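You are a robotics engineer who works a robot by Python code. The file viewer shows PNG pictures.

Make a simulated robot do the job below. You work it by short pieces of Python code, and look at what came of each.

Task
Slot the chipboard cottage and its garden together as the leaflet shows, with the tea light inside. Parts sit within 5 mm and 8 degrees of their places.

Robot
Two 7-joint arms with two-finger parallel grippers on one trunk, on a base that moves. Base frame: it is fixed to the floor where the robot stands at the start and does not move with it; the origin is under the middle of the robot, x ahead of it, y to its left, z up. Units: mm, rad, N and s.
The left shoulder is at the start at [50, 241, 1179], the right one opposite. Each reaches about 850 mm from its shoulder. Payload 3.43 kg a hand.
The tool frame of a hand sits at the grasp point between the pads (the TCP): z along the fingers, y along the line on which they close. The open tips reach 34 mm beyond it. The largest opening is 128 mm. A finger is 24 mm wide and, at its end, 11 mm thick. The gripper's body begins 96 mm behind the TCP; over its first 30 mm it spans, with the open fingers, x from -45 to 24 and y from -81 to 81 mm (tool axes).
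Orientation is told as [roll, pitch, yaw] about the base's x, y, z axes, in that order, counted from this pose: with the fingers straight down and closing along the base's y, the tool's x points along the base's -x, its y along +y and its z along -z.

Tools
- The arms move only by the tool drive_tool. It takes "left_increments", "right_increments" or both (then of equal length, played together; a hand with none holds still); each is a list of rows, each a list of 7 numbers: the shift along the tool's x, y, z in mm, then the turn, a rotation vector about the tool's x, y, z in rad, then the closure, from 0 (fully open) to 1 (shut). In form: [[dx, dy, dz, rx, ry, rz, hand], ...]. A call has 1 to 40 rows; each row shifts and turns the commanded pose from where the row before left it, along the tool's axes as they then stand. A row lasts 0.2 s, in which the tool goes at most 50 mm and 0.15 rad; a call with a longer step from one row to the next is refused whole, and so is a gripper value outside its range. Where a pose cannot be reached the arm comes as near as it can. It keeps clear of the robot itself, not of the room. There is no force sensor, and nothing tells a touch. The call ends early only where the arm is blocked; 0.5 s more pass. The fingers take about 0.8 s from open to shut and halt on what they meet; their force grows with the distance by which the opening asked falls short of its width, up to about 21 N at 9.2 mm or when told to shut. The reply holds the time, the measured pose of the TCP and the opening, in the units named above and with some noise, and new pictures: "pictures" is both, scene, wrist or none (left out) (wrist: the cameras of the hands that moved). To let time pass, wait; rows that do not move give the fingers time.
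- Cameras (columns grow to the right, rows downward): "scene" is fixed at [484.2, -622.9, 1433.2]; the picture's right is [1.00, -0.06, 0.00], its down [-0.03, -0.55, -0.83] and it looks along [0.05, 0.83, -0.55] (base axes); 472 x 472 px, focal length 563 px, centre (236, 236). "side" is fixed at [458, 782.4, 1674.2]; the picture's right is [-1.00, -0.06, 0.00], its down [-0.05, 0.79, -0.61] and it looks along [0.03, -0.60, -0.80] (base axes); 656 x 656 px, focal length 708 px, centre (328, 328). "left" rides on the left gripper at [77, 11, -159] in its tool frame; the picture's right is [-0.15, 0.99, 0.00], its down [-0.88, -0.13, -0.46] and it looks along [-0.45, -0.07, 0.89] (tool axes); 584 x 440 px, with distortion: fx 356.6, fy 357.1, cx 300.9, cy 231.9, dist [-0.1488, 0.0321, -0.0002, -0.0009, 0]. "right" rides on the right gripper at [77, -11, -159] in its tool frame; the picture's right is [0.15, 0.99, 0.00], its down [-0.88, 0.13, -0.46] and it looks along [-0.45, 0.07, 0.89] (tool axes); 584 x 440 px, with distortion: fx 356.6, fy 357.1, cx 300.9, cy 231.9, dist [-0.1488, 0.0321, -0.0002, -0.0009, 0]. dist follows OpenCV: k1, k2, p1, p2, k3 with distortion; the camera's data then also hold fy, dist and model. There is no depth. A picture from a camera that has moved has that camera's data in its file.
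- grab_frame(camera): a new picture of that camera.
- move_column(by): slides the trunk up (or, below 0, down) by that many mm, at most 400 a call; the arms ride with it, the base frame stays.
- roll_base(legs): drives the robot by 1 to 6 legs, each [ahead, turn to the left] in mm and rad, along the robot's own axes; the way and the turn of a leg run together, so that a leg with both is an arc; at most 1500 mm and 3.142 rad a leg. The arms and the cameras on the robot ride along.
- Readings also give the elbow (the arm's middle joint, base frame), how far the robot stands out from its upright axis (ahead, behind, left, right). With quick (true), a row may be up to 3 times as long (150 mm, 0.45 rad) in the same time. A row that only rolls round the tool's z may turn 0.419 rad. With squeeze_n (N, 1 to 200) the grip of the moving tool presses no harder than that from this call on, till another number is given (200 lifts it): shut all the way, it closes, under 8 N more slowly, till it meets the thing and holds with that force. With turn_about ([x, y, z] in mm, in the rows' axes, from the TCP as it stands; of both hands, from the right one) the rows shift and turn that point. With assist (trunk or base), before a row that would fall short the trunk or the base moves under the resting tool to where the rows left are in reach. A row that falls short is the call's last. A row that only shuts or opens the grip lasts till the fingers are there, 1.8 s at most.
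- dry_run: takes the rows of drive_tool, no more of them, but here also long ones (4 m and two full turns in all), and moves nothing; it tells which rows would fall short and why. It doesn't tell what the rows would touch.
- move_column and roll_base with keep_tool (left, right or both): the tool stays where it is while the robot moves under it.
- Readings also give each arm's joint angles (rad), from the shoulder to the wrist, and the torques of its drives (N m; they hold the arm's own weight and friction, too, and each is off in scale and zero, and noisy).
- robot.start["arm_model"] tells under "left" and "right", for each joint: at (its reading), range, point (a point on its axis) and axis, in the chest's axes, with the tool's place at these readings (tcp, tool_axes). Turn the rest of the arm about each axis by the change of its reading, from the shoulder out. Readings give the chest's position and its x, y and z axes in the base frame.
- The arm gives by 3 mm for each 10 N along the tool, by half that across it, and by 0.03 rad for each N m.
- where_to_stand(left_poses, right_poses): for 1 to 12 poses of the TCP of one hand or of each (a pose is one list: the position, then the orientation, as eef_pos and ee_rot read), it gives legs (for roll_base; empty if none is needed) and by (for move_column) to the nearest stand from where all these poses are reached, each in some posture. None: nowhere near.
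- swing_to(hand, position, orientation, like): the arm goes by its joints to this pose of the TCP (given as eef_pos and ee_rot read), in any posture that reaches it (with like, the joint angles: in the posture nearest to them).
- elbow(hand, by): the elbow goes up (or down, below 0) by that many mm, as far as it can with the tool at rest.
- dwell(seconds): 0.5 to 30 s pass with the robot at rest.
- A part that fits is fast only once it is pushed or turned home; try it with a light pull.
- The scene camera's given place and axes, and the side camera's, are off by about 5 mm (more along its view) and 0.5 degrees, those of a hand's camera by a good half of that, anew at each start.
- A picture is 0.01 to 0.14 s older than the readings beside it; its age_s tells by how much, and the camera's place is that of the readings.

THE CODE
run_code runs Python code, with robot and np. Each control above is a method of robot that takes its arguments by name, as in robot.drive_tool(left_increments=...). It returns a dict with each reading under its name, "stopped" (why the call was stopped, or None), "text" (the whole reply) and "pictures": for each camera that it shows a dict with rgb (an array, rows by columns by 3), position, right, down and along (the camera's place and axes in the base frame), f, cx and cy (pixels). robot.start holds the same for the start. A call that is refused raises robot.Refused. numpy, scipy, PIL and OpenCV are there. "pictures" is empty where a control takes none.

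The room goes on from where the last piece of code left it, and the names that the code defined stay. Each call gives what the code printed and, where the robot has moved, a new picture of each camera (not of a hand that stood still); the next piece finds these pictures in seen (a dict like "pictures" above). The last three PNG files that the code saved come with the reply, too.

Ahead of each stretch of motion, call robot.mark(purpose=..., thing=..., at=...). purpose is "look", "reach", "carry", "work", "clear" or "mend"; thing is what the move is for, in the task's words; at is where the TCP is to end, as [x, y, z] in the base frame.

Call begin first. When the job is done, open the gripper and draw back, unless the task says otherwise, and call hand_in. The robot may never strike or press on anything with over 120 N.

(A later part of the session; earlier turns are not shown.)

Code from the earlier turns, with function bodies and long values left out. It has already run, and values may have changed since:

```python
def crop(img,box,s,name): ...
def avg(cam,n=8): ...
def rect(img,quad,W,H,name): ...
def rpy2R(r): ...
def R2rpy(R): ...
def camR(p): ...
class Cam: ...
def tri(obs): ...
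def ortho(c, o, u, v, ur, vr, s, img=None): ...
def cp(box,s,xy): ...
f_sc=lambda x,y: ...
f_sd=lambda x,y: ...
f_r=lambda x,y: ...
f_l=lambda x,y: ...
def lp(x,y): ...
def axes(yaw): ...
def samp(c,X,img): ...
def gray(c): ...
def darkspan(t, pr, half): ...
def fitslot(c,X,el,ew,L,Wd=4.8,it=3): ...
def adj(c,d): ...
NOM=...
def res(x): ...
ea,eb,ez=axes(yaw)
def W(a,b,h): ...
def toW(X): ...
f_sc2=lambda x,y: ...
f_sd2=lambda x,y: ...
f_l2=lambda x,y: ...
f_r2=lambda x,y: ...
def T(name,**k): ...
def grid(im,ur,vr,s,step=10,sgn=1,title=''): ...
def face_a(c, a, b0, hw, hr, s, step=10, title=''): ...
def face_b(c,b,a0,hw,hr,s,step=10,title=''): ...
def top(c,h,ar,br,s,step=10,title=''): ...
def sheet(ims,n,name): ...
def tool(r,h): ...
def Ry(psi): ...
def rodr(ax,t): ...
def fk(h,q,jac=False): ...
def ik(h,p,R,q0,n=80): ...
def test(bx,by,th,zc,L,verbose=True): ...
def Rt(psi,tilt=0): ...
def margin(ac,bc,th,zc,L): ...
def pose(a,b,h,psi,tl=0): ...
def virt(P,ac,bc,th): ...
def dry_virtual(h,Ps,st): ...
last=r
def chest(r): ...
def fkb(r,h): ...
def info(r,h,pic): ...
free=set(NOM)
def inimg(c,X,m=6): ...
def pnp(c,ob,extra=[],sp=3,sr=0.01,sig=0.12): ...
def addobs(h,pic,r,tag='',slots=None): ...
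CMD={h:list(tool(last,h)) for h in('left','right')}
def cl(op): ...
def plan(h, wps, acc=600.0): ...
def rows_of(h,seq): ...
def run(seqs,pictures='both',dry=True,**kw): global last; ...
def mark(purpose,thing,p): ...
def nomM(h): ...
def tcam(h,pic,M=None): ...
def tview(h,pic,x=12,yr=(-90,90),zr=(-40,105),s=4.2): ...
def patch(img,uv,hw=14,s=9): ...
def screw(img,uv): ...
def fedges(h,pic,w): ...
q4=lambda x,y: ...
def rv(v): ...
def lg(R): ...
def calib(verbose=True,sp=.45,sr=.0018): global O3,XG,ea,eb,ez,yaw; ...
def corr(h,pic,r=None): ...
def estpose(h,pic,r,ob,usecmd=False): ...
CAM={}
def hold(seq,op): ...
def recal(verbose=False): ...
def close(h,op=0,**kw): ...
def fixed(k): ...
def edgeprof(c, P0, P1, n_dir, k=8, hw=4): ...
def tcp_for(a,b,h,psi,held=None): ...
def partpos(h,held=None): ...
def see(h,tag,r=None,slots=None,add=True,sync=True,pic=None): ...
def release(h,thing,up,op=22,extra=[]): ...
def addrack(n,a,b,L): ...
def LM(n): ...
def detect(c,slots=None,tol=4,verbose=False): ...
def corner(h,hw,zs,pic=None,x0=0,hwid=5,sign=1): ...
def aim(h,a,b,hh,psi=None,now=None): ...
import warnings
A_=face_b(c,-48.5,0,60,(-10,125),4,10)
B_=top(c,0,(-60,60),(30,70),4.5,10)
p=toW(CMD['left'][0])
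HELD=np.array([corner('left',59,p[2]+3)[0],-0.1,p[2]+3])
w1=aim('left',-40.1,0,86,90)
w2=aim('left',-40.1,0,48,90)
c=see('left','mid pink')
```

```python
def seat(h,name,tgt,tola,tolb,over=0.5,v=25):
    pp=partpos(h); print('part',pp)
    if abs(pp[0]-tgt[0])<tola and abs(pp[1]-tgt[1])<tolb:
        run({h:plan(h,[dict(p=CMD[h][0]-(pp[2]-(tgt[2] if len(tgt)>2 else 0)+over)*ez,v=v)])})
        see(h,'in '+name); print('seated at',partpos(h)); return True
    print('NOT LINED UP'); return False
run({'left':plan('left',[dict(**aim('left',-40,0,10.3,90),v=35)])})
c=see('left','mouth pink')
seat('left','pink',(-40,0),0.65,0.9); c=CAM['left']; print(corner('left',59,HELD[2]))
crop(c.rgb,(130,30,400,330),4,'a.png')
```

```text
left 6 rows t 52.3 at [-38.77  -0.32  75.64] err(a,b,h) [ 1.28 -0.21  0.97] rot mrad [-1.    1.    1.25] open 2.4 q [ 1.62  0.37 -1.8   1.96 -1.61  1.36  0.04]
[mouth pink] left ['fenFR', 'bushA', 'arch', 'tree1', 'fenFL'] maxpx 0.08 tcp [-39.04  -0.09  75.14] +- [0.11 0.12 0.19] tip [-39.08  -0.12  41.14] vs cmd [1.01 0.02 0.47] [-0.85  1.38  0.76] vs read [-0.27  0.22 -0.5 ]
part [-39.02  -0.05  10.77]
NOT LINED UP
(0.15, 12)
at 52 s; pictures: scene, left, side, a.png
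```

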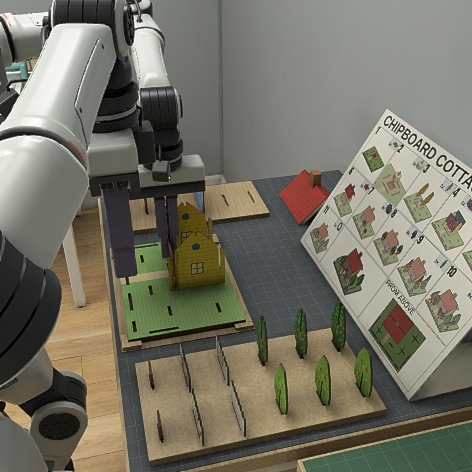

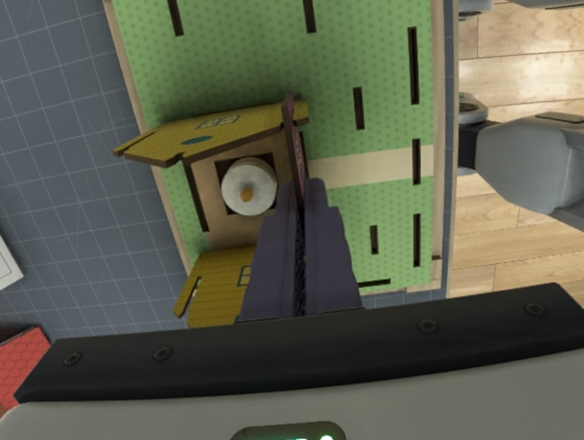

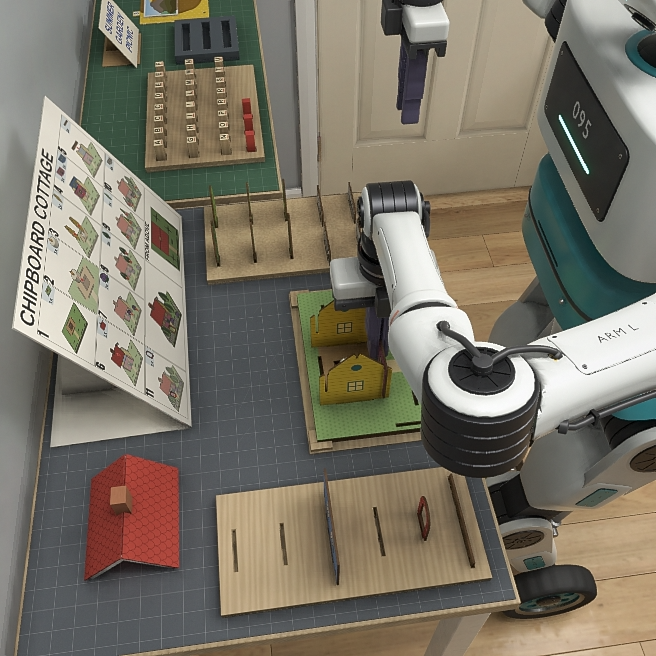

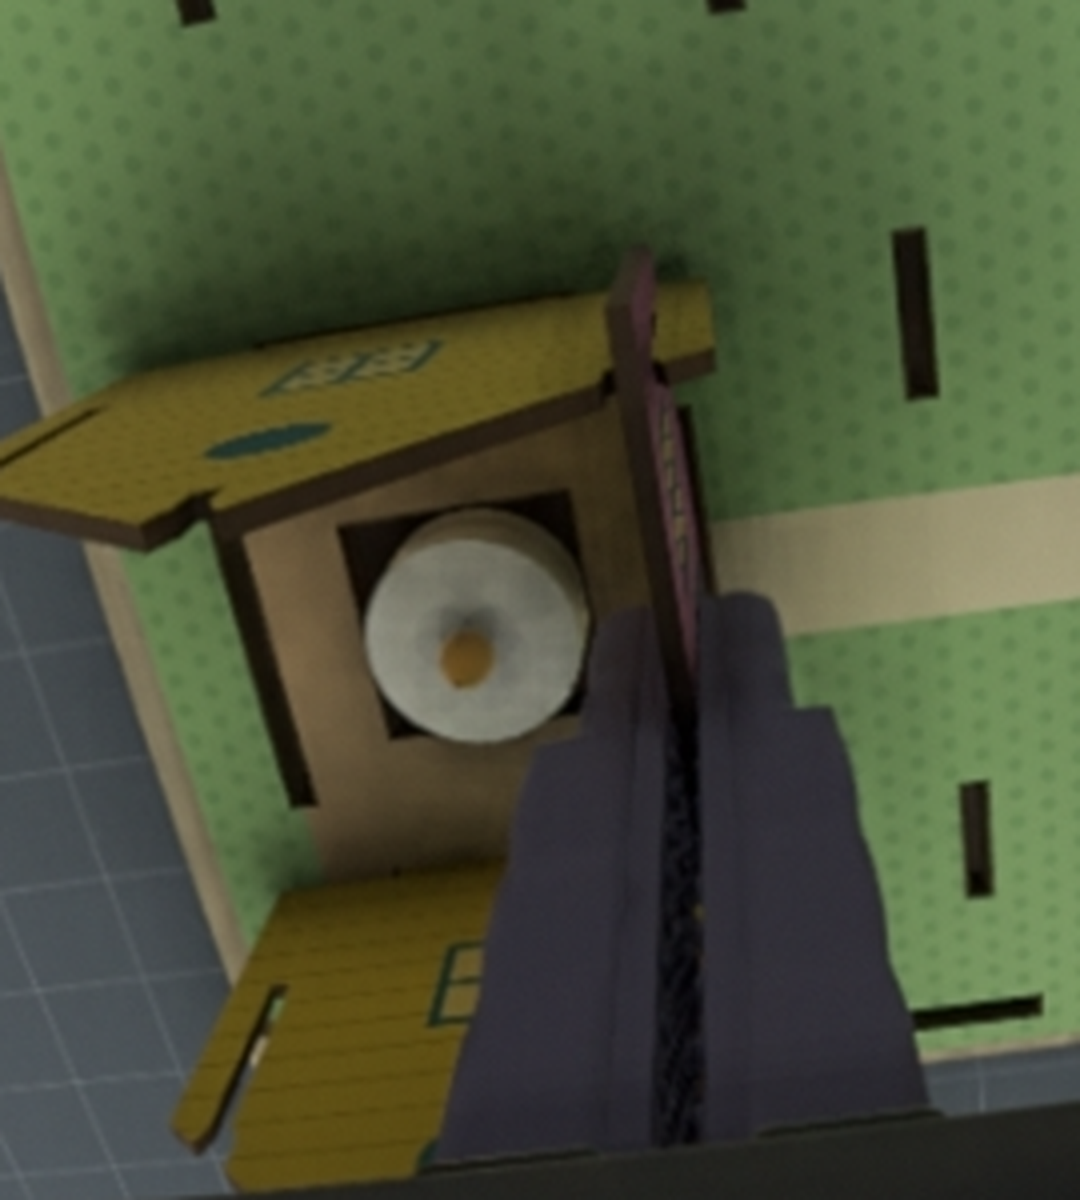

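```python
run({'left':plan('left',[dict(**aim('left',-40.5,0,9.4),v=25)])})
c=see('left','mouth pink 2')
seat('left','pink',(-40,0),0.65,0.9); c=CAM['left']; print(corner('left',59,HELD[2]))
crop(c.rgb,(130,30,400,330),4,'a.png')
```

```text
left 1 rows t 52.9 at [-38.92  -1.1   73.34] err(a,b,h) [ 1.59 -1.06 -0.43] rot mrad [-0.75  0.58  1.02] open 2.4 q [ 1.62  0.37 -1.8   1.97 -1.61  1.36  0.04]
[mouth pink 2] left ['fenFR', 'bushA', 'arch', 'tree1', 'fenFL'] maxpx 0.10 tcp [-39.91  -0.17  73.73] +- [0.12 0.12 0.2 ] tip [-39.96  -0.19  39.73] vs cmd [ 0.6  -0.13 -0.04] [-0.3   1.   -0.12] vs read [-0.99  0.93  0.39]
part [-39.9   -0.11   9.36]
left 3 rows t 53.8 at [-39.45   1.44  63.34] err(a,b,h) [ 0.46  1.61 -0.53] rot mrad [-0.65  0.29  1.06] open 2.4 q [ 1.6   0.37 -1.81  1.96 -1.64  1.34  0.04]
[in pink] left ['fenFR', 'bushA', 'arch', 'tree1', 'fenFL'] maxpx 0.13 tcp [-40.25   0.32  64.56] +- [0.11 0.1  0.21] tip [-40.31   0.3   30.56] vs cmd [-0.34  0.49  0.69] [-0.3   0.92 -0.32] vs read [-0.8  -1.12  1.22]
seated at [-40.26   0.38   0.19]
(0.05, 20)
at 54 s; pictures: scene, left, side, a.png
```

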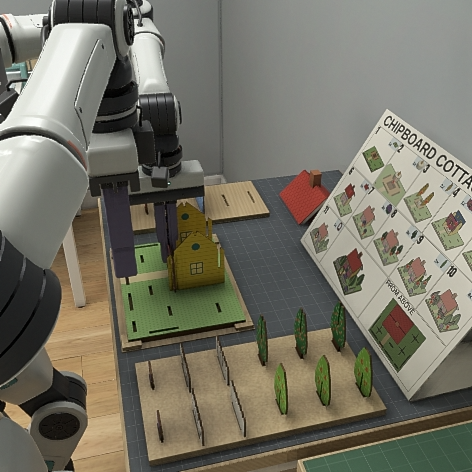

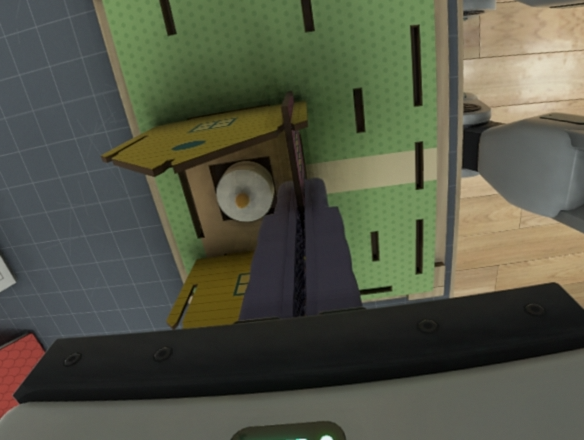

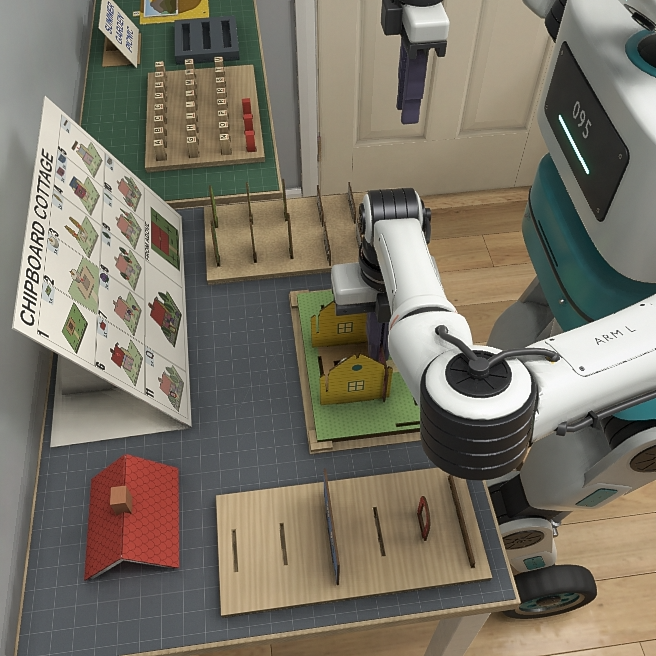

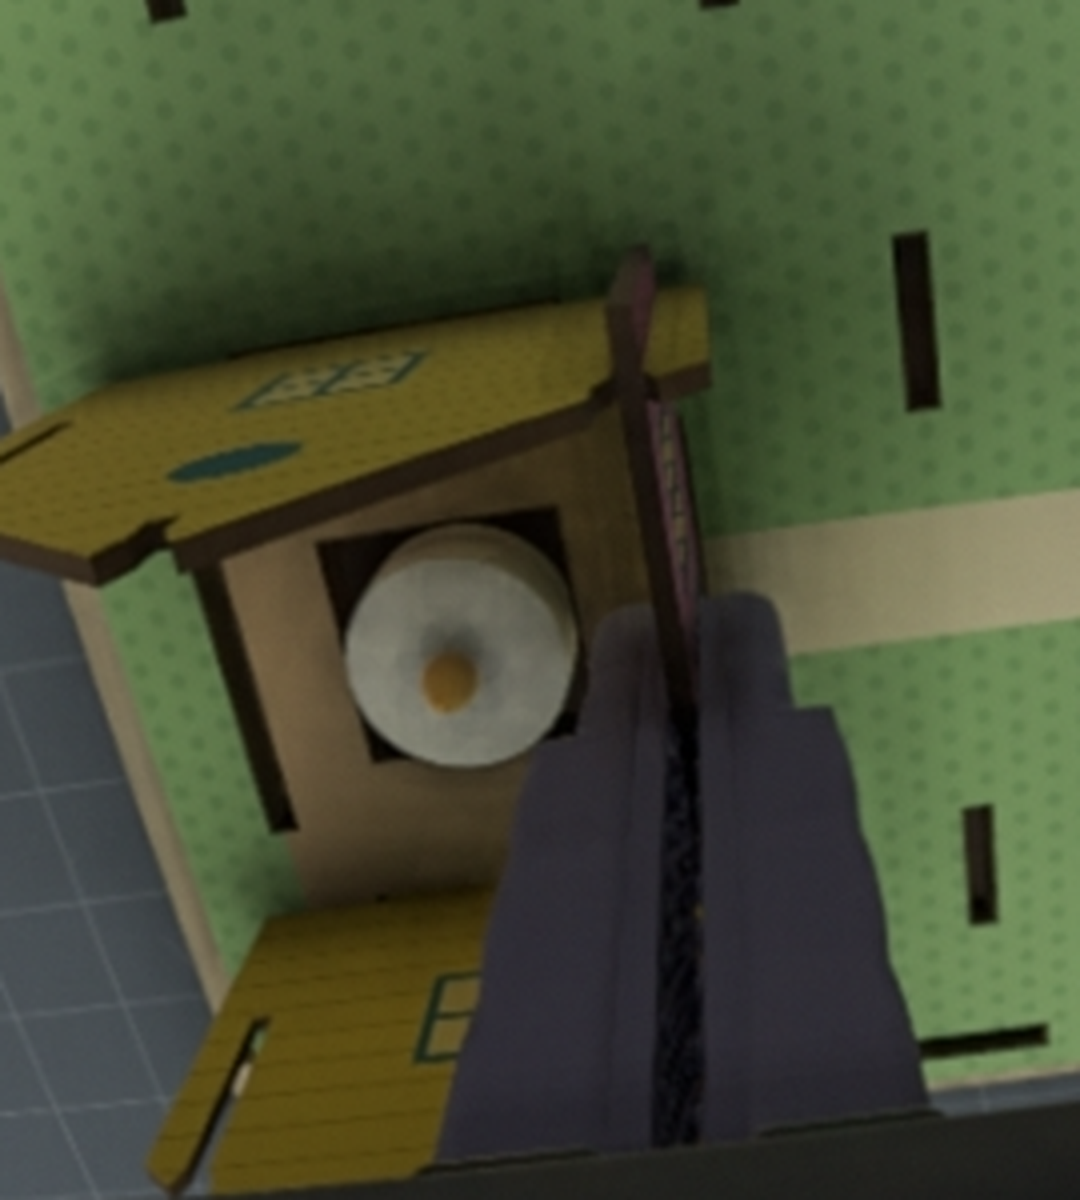

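```python
free.discard('front')
release('left','front wall',96)
c=see('left','clear pink')
mark('reach','back wall',W(60,240,60))
run({'left':plan('left',[dict(p=W(-10,100,165),R=Rt(90),r=40),dict(p=W(60,240,150),r=40),dict(p=W(60,240,60),v=150)])})
c=see('left','at blue')
p=toW(CMD['left'][0]); print(corner('left',59,p[2]+3))
sheet([top(c,-3,(-10,130),(170,290),4,5)],3,'a.png')
```

```text
left 6 rows t 55.8 at [-40.29   0.79 159.44] err(a,b,h) [-0.04  0.47 -1.12] rot mrad [-0.56  0.01 -0.85] open 22.5 q [ 1.76  0.39 -1.67  1.98 -1.42  1.48  0.02]
[clear pink] left ['fenFR', 'bushA', 'arch', 'back', 'fenFL'] maxpx 0.16 tcp [-41.85   0.27 159.24] +- [0.3  0.22 0.19] tip [-41.96   0.23 125.24] vs cmd [-1.6  -0.05 -1.32] [-0.89  2.37 -1.86] vs read [-1.56 -0.51 -0.2 ]
left 11 rows t 58.4 at [ 60.21 241.24  60.64] err(a,b,h) [0.21 1.24 0.64] rot mrad [ 1.    3.   -0.75] open 22.5 q [ 1.57  0.97 -1.79  1.79 -1.62  1.36 -0.73]
[at blue] left ['rw1', 'rg1', 'rg2'] maxpx 0.26 tcp [ 59.78 241.51  59.87] +- [0.14 0.11 0.17] tip [ 59.72 241.53  25.87] vs cmd [-0.22  1.51 -0.13] [ 0.52  1.81 -2.73] vs read [-0.43  0.27 -0.77]
(1.4, 83)
at 58 s; pictures: scene, left, side, a.png
```

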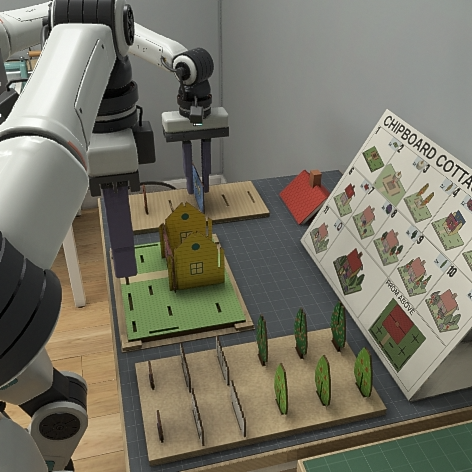

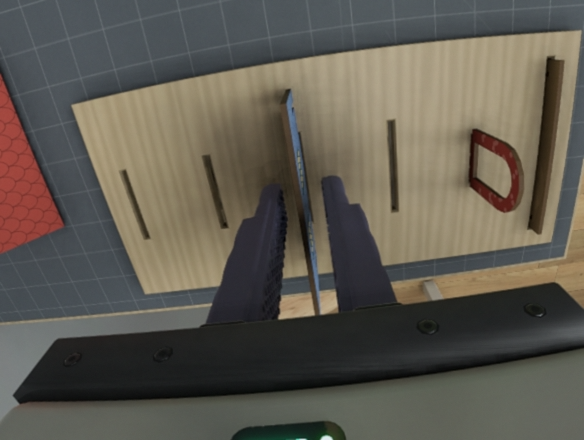

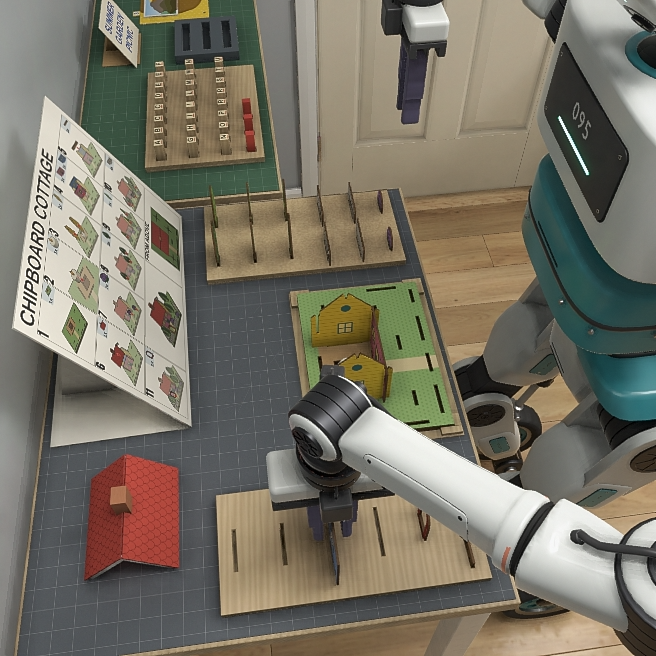

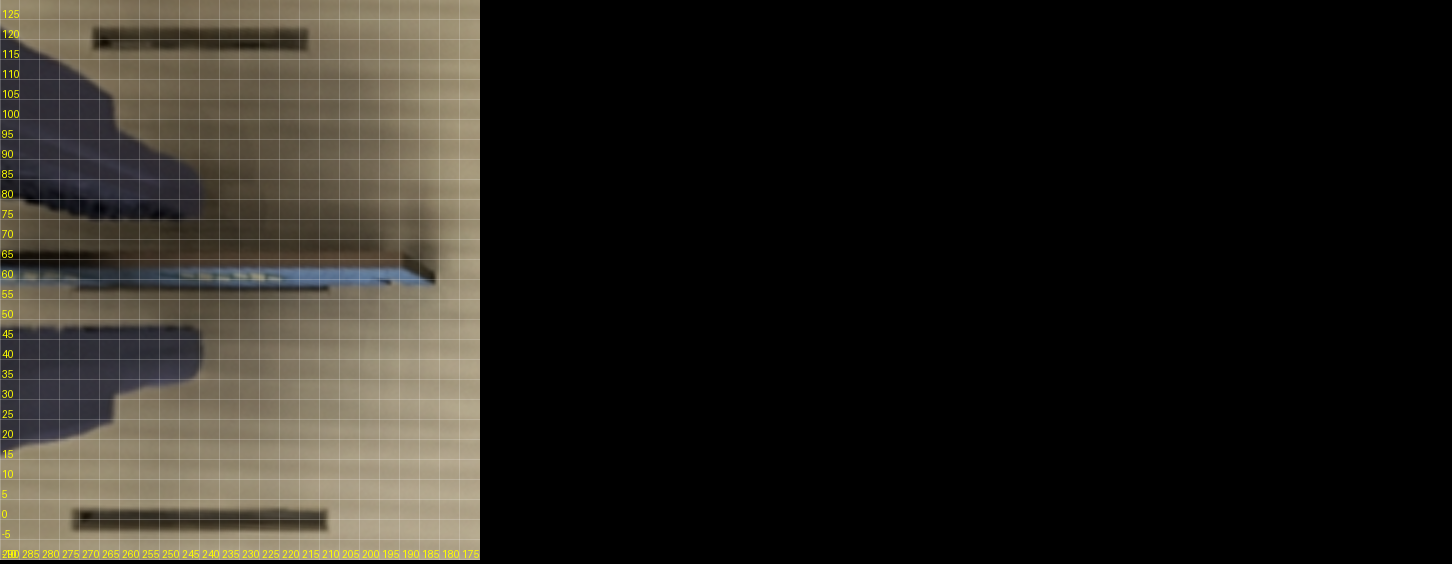

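```python
close('left'); c=see('left','grip blue'); assert last['left_opening']<5
p=toW(CMD['left'][0]); HELD=np.array([corner('left',59,p[2]+3)[0],-0.1,p[2]+3]); print(HELD)
sd=fixed('side'); sc=fixed('scene')
ims=[face_b(sd,-48.5,0,55,(0,125),5,5),face_b(sd,51.5,0,55,(0,125),5,5),face_b(sc,-51.5,0,55,(0,125),5,5)]
mark('carry','back wall',tcp_for(40,0,0,90))
run({'left':plan('left',[dict(p=W(p[0],p[1],p[2]+95),r=40,v=180),dict(p=tcp_for(40,130,112,90),r=40),dict(p=tcp_for(40,18,110,90),R=Rt(90),r=12),dict(p=tcp_for(40,4.5,97,90),v=70)])})
addrack('rw2',60,240,63.6)
c=see('left','hover blue'); print(partpos('left'),corner('left',59,HELD[2]))
sheet(ims,3,'a.png')
```

```text
left 1 rows t 59.1 at [ 60.13 241.36  60.54] err(a,b,h) [ 0.35 -0.15  0.67] rot mrad [0.84 2.46 0.07] open 2.6 q [ 1.57  0.97 -1.79  1.79 -1.62  1.36 -0.73]
[grip blue] left ['rw1', 'rg1', 'rg2'] maxpx 0.29 tcp [ 59.98 241.54  59.56] +- [0.14 0.11 0.17] tip [ 59.95 241.56  25.56] vs cmd [ 0.2   0.03 -0.31] [ 0.29  0.46 -0.57] vs read [-0.15  0.18 -0.98]
[ 1.4  -0.1  62.56]
left 11 rows t 61.8 at [ 42.95   4.4  159.44] err(a,b,h) [ 3.05 -1.5  -0.12] rot mrad [2.   0.   0.25] open 2.4 q [ 1.75  0.36 -1.68  1.68 -1.41  1.5  -0.24]
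[hover blue] left ['fenFR', 'bushA', 'arch', 'back', 'tree1', 'fenFL'] maxpx 0.05 tcp [ 41.82   4.86 159.82] +- [0.21 0.22 0.23] tip [ 41.81   4.94 125.82] vs cmd [ 1.92 -1.04  0.27] [2.2  0.33 1.11] vs read [-1.13  0.47  0.38]
[41.9   3.6  97.26] (1.45, 40)
at 62 s; pictures: scene, left, side, a.png
```

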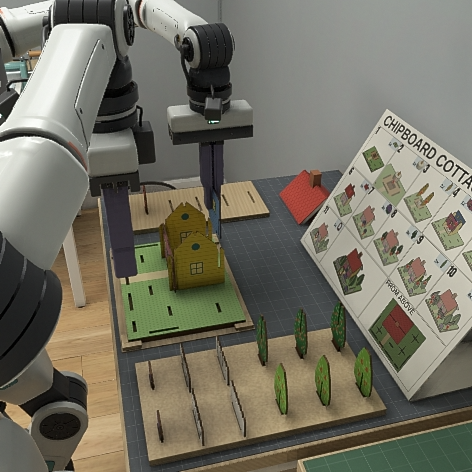

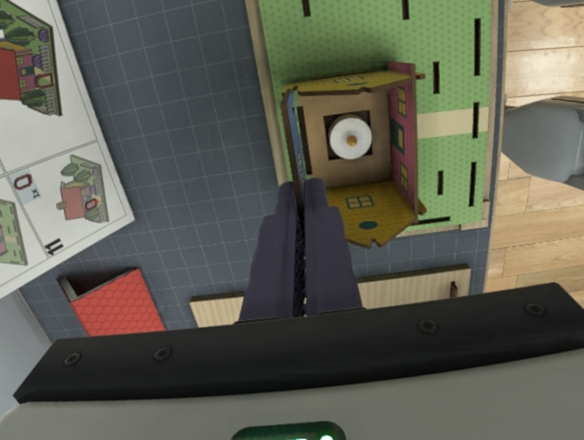

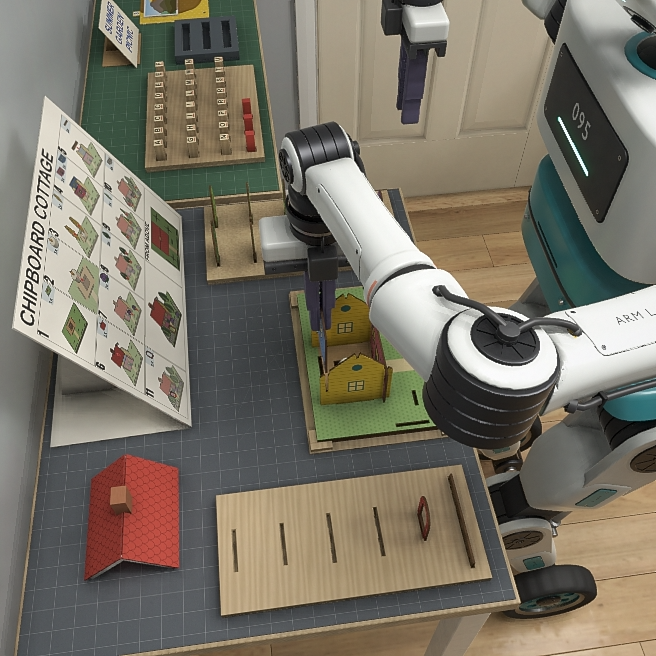

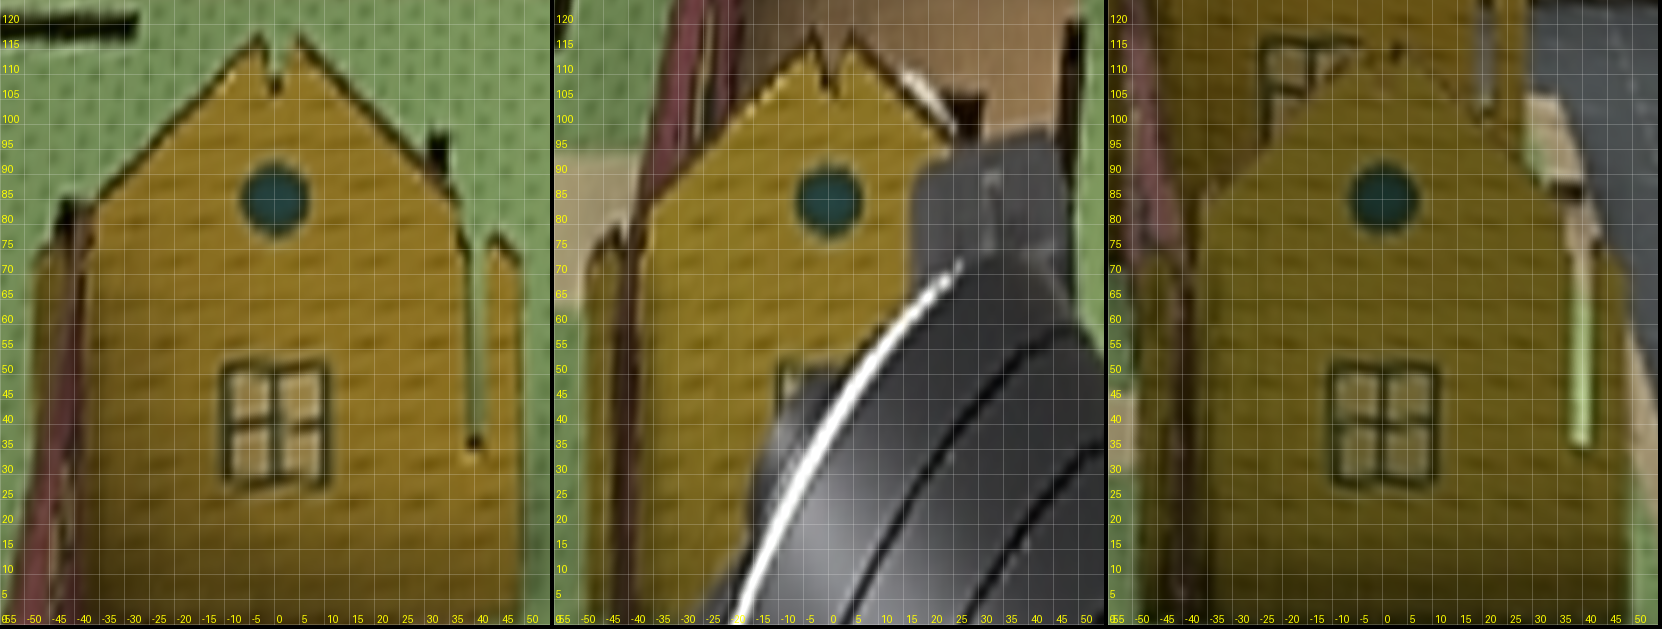

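```python
w1=aim('left',39.8,0,86,90); w2=aim('left',39.8,0,47,90)
run({'left':plan('left',[dict(**w1,v=40,r=2),dict(**w2,v=45)])})
c=see('left','mid blue'); pp=partpos('left'); print(pp)
assert abs(pp[0]-40)<1.5 and abs(pp[1])<1.5
run({'left':plan('left',[dict(**aim('left',39.8,0,10,90),v=35)])})
c=see('left','mouth blue')
seat('left','blue',(40,0),0.65,0.9); c=CAM['left']; print(corner('left',59,HELD[2]))
crop(c.rgb,(200,30,500,330),3,'a.png')
```

```text
left 7 rows t 63.5 at [ 38.2    0.31 109.24] err(a,b,h) [-1.51 -0.99 -0.32] rot mrad [2.   0.   0.25] open 2.4 q [ 1.67  0.34 -1.74  1.69 -1.5   1.43 -0.22]
[mid blue] left ['fenFR', 'bushA', 'arch', 'tree1', 'fenFL'] maxpx 0.07 tcp [ 39.02   0.95 110.33] +- [0.17 0.21 0.28] tip [39.02  1.05 76.33] vs cmd [-0.69 -0.35  0.77] [ 2.79 -0.06  0.62] vs read [0.82 0.64 1.09]
[39.12 -0.27 47.77]
left 6 rows t 65.2 at [41.52  0.6  72.94] err(a,b,h) [ 1.82 -0.68  0.38] rot mrad [ 2.   -2.   -1.75] open 2.4 q [ 1.6   0.33 -1.78  1.67 -1.56  1.37 -0.22]
[mouth blue] left ['fenFR', 'bushA', 'arch', 'tree1', 'fenFL'] maxpx 0.09 tcp [40.17  0.82 72.67] +- [0.14 0.18 0.25] tip [40.18  0.88 38.67] vs cmd [ 0.48 -0.46  0.11] [ 1.89 -0.19 -0.04] vs read [-1.34  0.22 -0.27]
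part [40.28 -0.46 10.11]
left 3 rows t 66.2 at [40.44  0.29 63.04] err(a,b,h) [ 0.27 -0.53  0.98] rot mrad [ 0.43 -1.94  0.26] open 2.4 q [ 1.58  0.33 -1.79  1.66 -1.58  1.35 -0.22]
[in blue] left ['fenFR', 'bushA', 'arch', 'tree1', 'fenFL'] maxpx 0.24 tcp [39.78  1.07 62.89] +- [0.13 0.16 0.23] tip [39.81  1.06 28.89] vs cmd [-0.39  0.25  0.84] [-0.87 -0.84  0.59] vs read [-0.66  0.77 -0.15]
seated at [39.94 -0.35  0.34]
(1.5, 24)
at 66 s; pictures: scene, left, side, a.png
```

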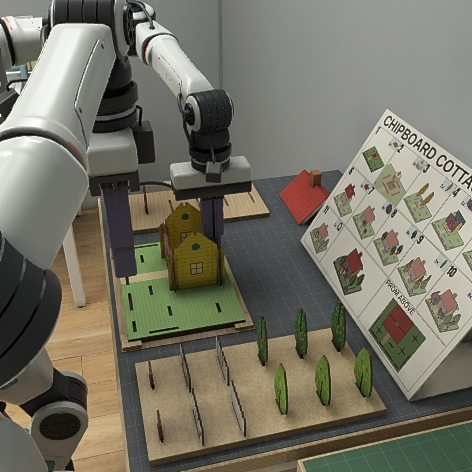

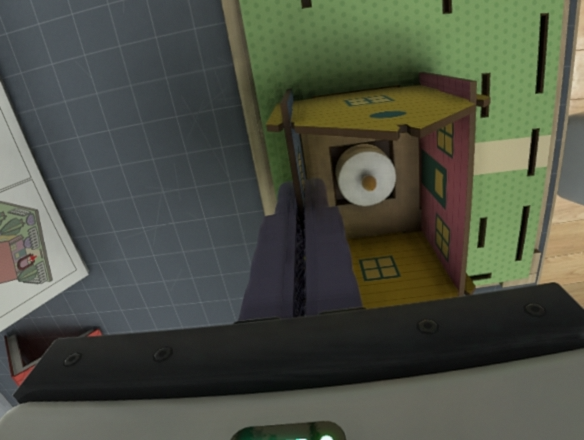

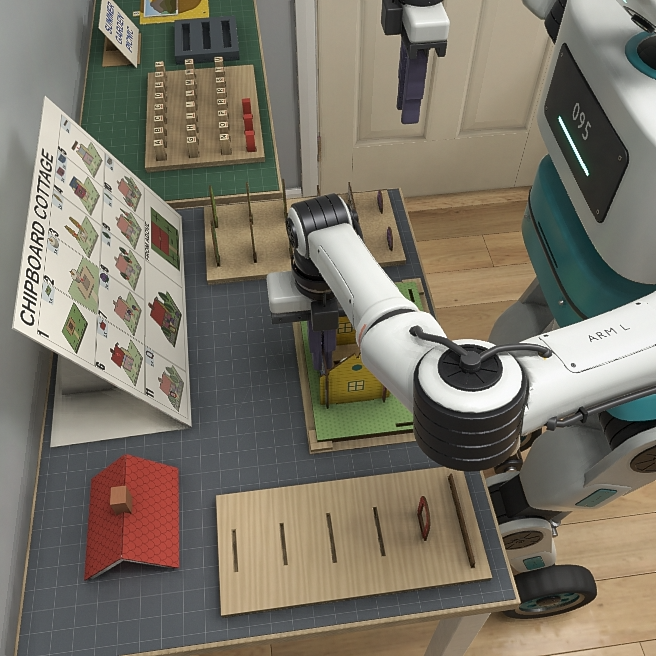

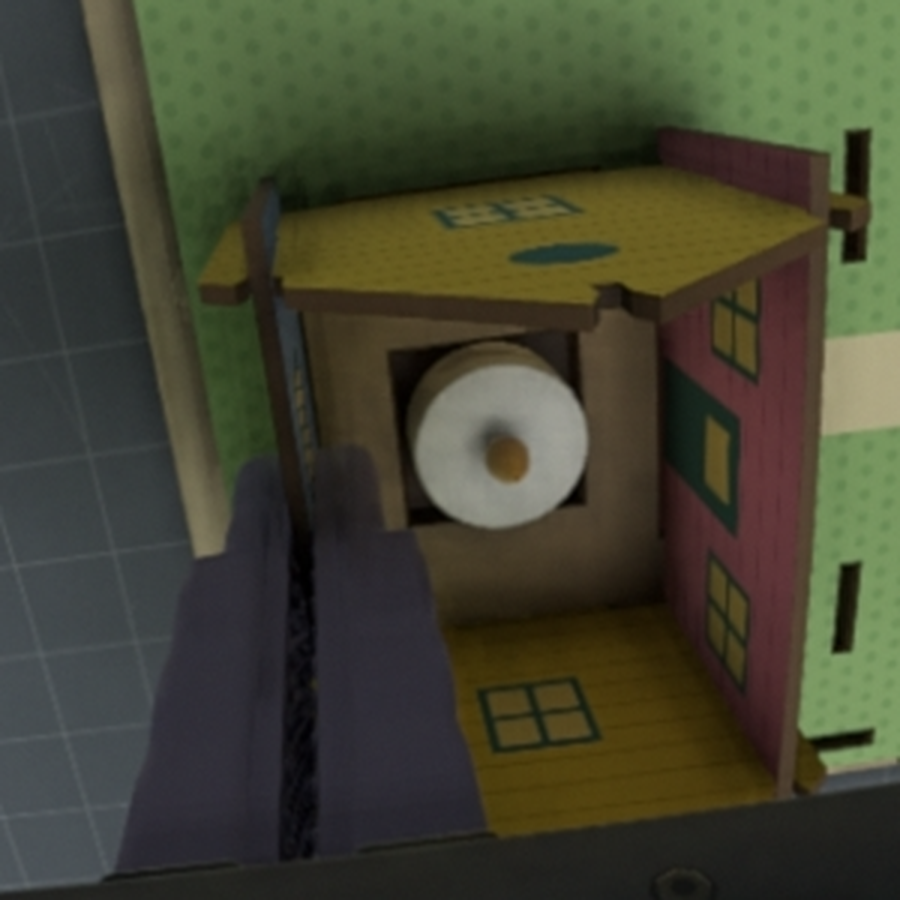

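```python
free.discard('back')
release('left','back wall',98)
c=see('left','clear blue'); CB=c
mark('reach','ridge beam',W(-105,240,33))
run({'left':plan('left',[dict(p=W(5,100,165),R=Rt(90),r=40),dict(p=W(-105,240,130),r=40),dict(p=W(-105,240,38),v=140)])})
c=see('left','at beam')
sheet([top(c,-3,(-130,10),(170,310),5,5),top(c,7.5,(-130,-80),(170,310),5,5)],1,'a.png')
```

```text
left 6 rows t 68.2 at [ 40.01   1.8  159.04] err(a,b,h) [ 0.23  0.73 -1.85] rot mrad [-3.31 -1.69  0.09] open 22.4 q [ 1.74  0.35 -1.67  1.68 -1.42  1.51 -0.24]
[clear blue] left ['fenFR', 'bushA', 'arch', 'tree1', 'fenFL'] maxpx 0.07 tcp [ 39.62   1.79 159.85] +- [0.22 0.25 0.33] tip [ 39.66   1.72 125.85] vs cmd [-0.16  0.72 -1.04] [-2.31 -0.96  0.15] vs read [-0.39 -0.01  0.81]
left 11 rows t 70.8 at [-104.18  238.61   36.94] err(a,b,h) [ 0.82 -1.39 -1.06] rot mrad [-1.   -0.    0.25] open 22.4 q [ 1.5   1.3  -1.9   2.4  -1.88  1.32 -0.41]
[at beam] left ['rw2', 'rw1'] maxpx 0.07 tcp [-105.58  238.24   36.89] +- [0.19 0.21 0.32] tip [-105.58  238.22    2.89] vs cmd [-0.58 -1.76 -1.11] [-0.57 -0.01 -0.93] vs read [-1.41 -0.37 -0.05]
at 71 s; pictures: scene, left, side, a.png
```

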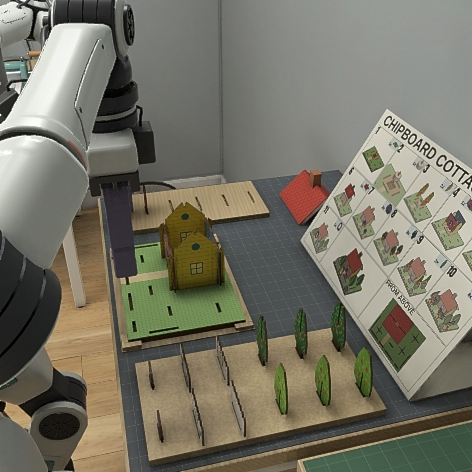

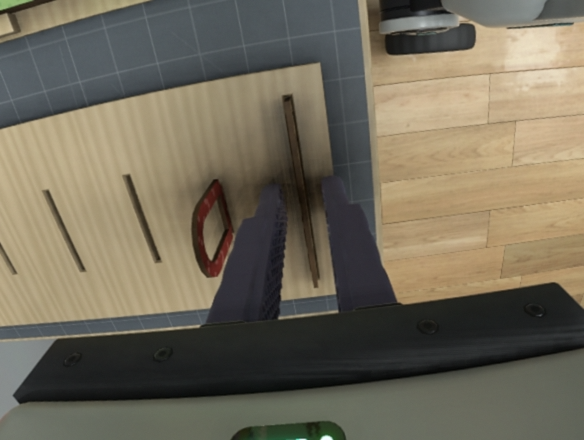

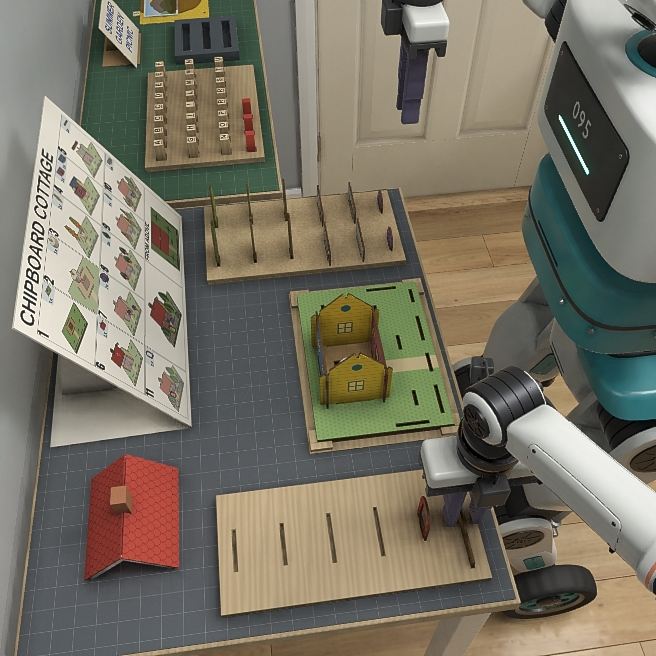

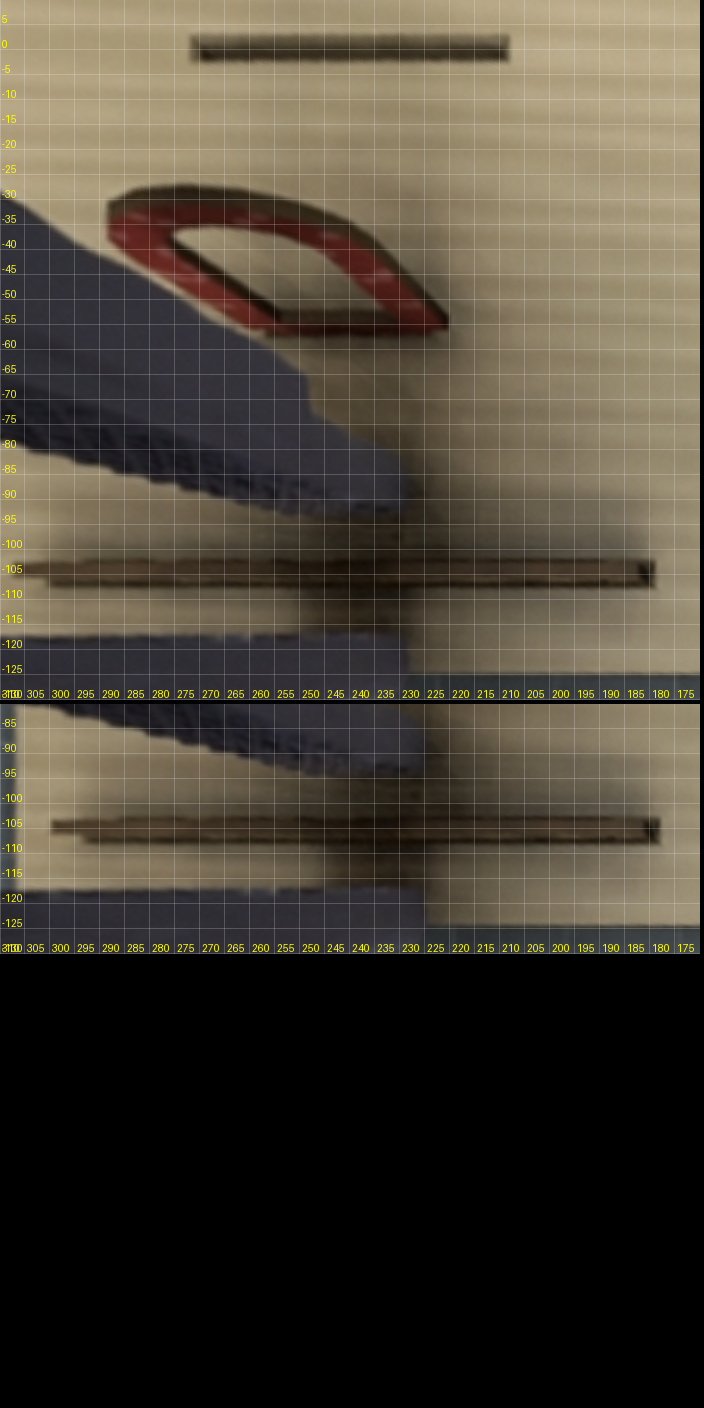

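```python
run({'left':hold(plan('left',[dict(p=W(-105,239.5,32.8),R=Rt(90),v=30)]),0)})
c=see('left','grip beam'); assert 1<last['left_opening']<5
p=toW(CMD['left'][0]); HELD=np.array([p[1]-240,-0.1,p[2]-8]); print(HELD)   # top centre of the beam
ims=[top(c,8,(-125,-85),(170,310),6,5)]
mark('carry','ridge beam',tcp_for(0,0,116,90))
run({'left':plan('left',[dict(p=W(p[0],p[1],p[2]+110),r=60,v=180),dict(p=tcp_for(0,130,160,90),r=40),dict(p=tcp_for(0,18,156,90),R=Rt(90),r=12),dict(p=tcp_for(0,4.5,145,90),v=70)])})
c=see('left','hover beam'); pp=partpos('left'); print(pp)
ims+=[top(c,pp[2],(-20,20),(-70,70),6,5),top(c,116,(-20,20),(-70,70),6,5),face_a(corr('right',robot.grab_frame(camera='right')['pictures']['right']),pp[0]-1.5,0,70,(95,165),6,5)]
sheet(ims,2,'a.png')
```

```text
left 2 rows t 71.5 at [-105.07  239.8    33.64] err(a,b,h) [-0.07  0.3   0.84] rot mrad [-1.    0.   -1.75] open 2.1 q [ 1.49  1.29 -1.9   2.39 -1.89  1.31 -0.41]
[grip beam] left ['rw2', 'rw1'] maxpx 0.03 tcp [-104.96  238.72   33.05] +- [0.18 0.22 0.34] tip [-104.97  238.68   -0.95] vs cmd [ 0.04 -0.78  0.25] [-1.37  0.41 -0.97] vs read [ 0.11 -1.08 -0.59]
[-1.28 -0.1  25.05]
left 12 rows t 74.3 at [  2.23   4.4  168.84] err(a,b,h) [ 2.33  1.18 -1.21] rot mrad [-1.   -0.    0.25] open 1.9 q [ 1.79  0.39 -1.68  1.83 -1.38  1.5  -0.13]
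[hover beam] left ['fenFR', 'bushA', 'arch', 'tree1', 'fenL', 'fenFL'] maxpx 0.06 tcp [  1.6    5.06 170.21] +- [0.28 0.26 0.29] tip [  1.55   5.13 136.21] vs cmd [1.7  1.84 0.17] [2.02 1.51 0.24] vs read [-0.64  0.66  1.37]
[  1.66   6.39 145.17]
at 74 s; pictures: scene, left, side, a.png
```

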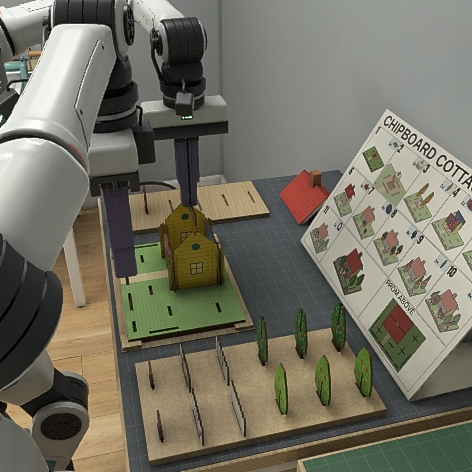

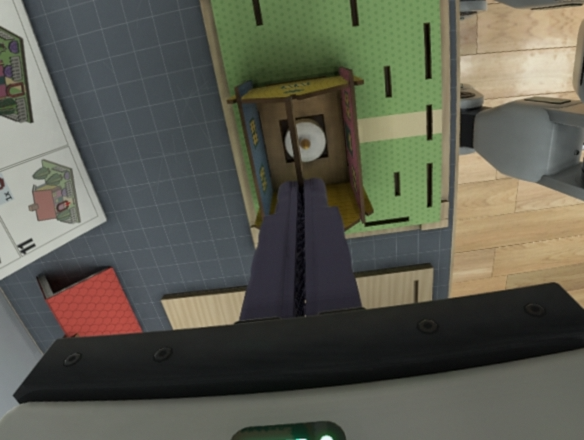

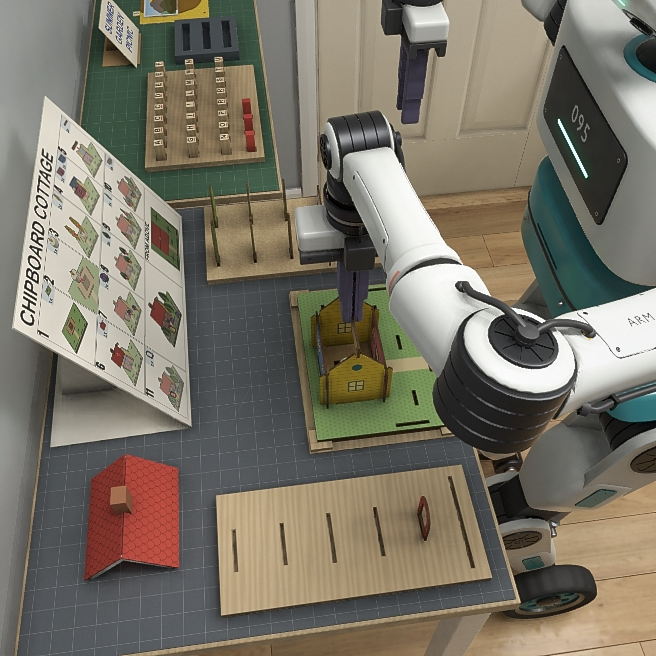

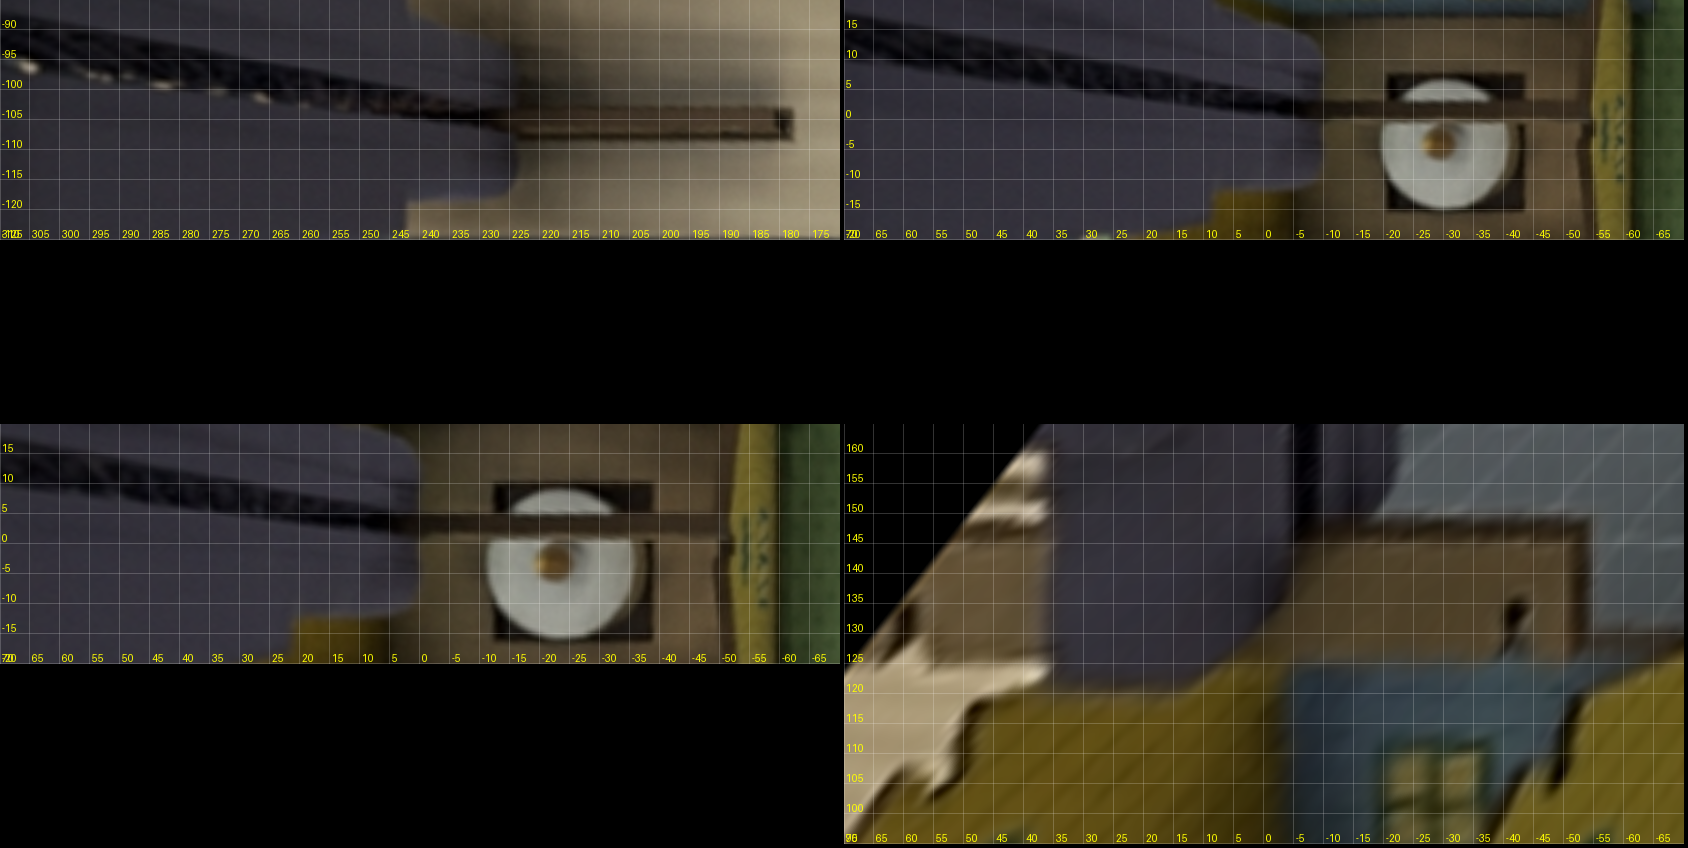

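```python
run({'left':plan('left',[dict(**aim('left',-0.1,0,135,90),v=35)])})
c=see('left','mouth beam'); pp=partpos('left'); print(pp)
cr=corr('right',robot.grab_frame(camera='right')['pictures']['right']); cr,_,e=pnp(cr,detect(cr,[n for n in free if n in NOM]),sp=.6,sr=.002); print(e)
sheet([top(c,pp[2],(-20,20),(-70,10),9,5),face_a(cr,pp[0]-1.5,-30,40,(95,155),9,5)],2,'a.png')
```

```text
left 3 rows t 75.2 at [  0.01  -1.38 160.04] err(a,b,h) [ 0.19 -0.07 -0.01] rot mrad [-1.    0.   -1.75] open 1.9 q [ 1.78  0.37 -1.68  1.83 -1.4   1.49 -0.11]
[mouth beam] left ['fenFR', 'bushA', 'arch', 'tree1', 'fenL', 'fenFL'] maxpx 0.10 tcp [ -1.54  -0.77 161.2 ] +- [0.31 0.25 0.29] tip [ -1.59  -0.73 127.2 ] vs cmd [-1.36  0.54  1.15] [ 1.16  1.52 -0.85] vs read [-1.55  0.61  1.16]
[ -1.47   0.53 136.15]
0.05727969754984758
at 75 s; pictures: scene, left, side, a.png
```

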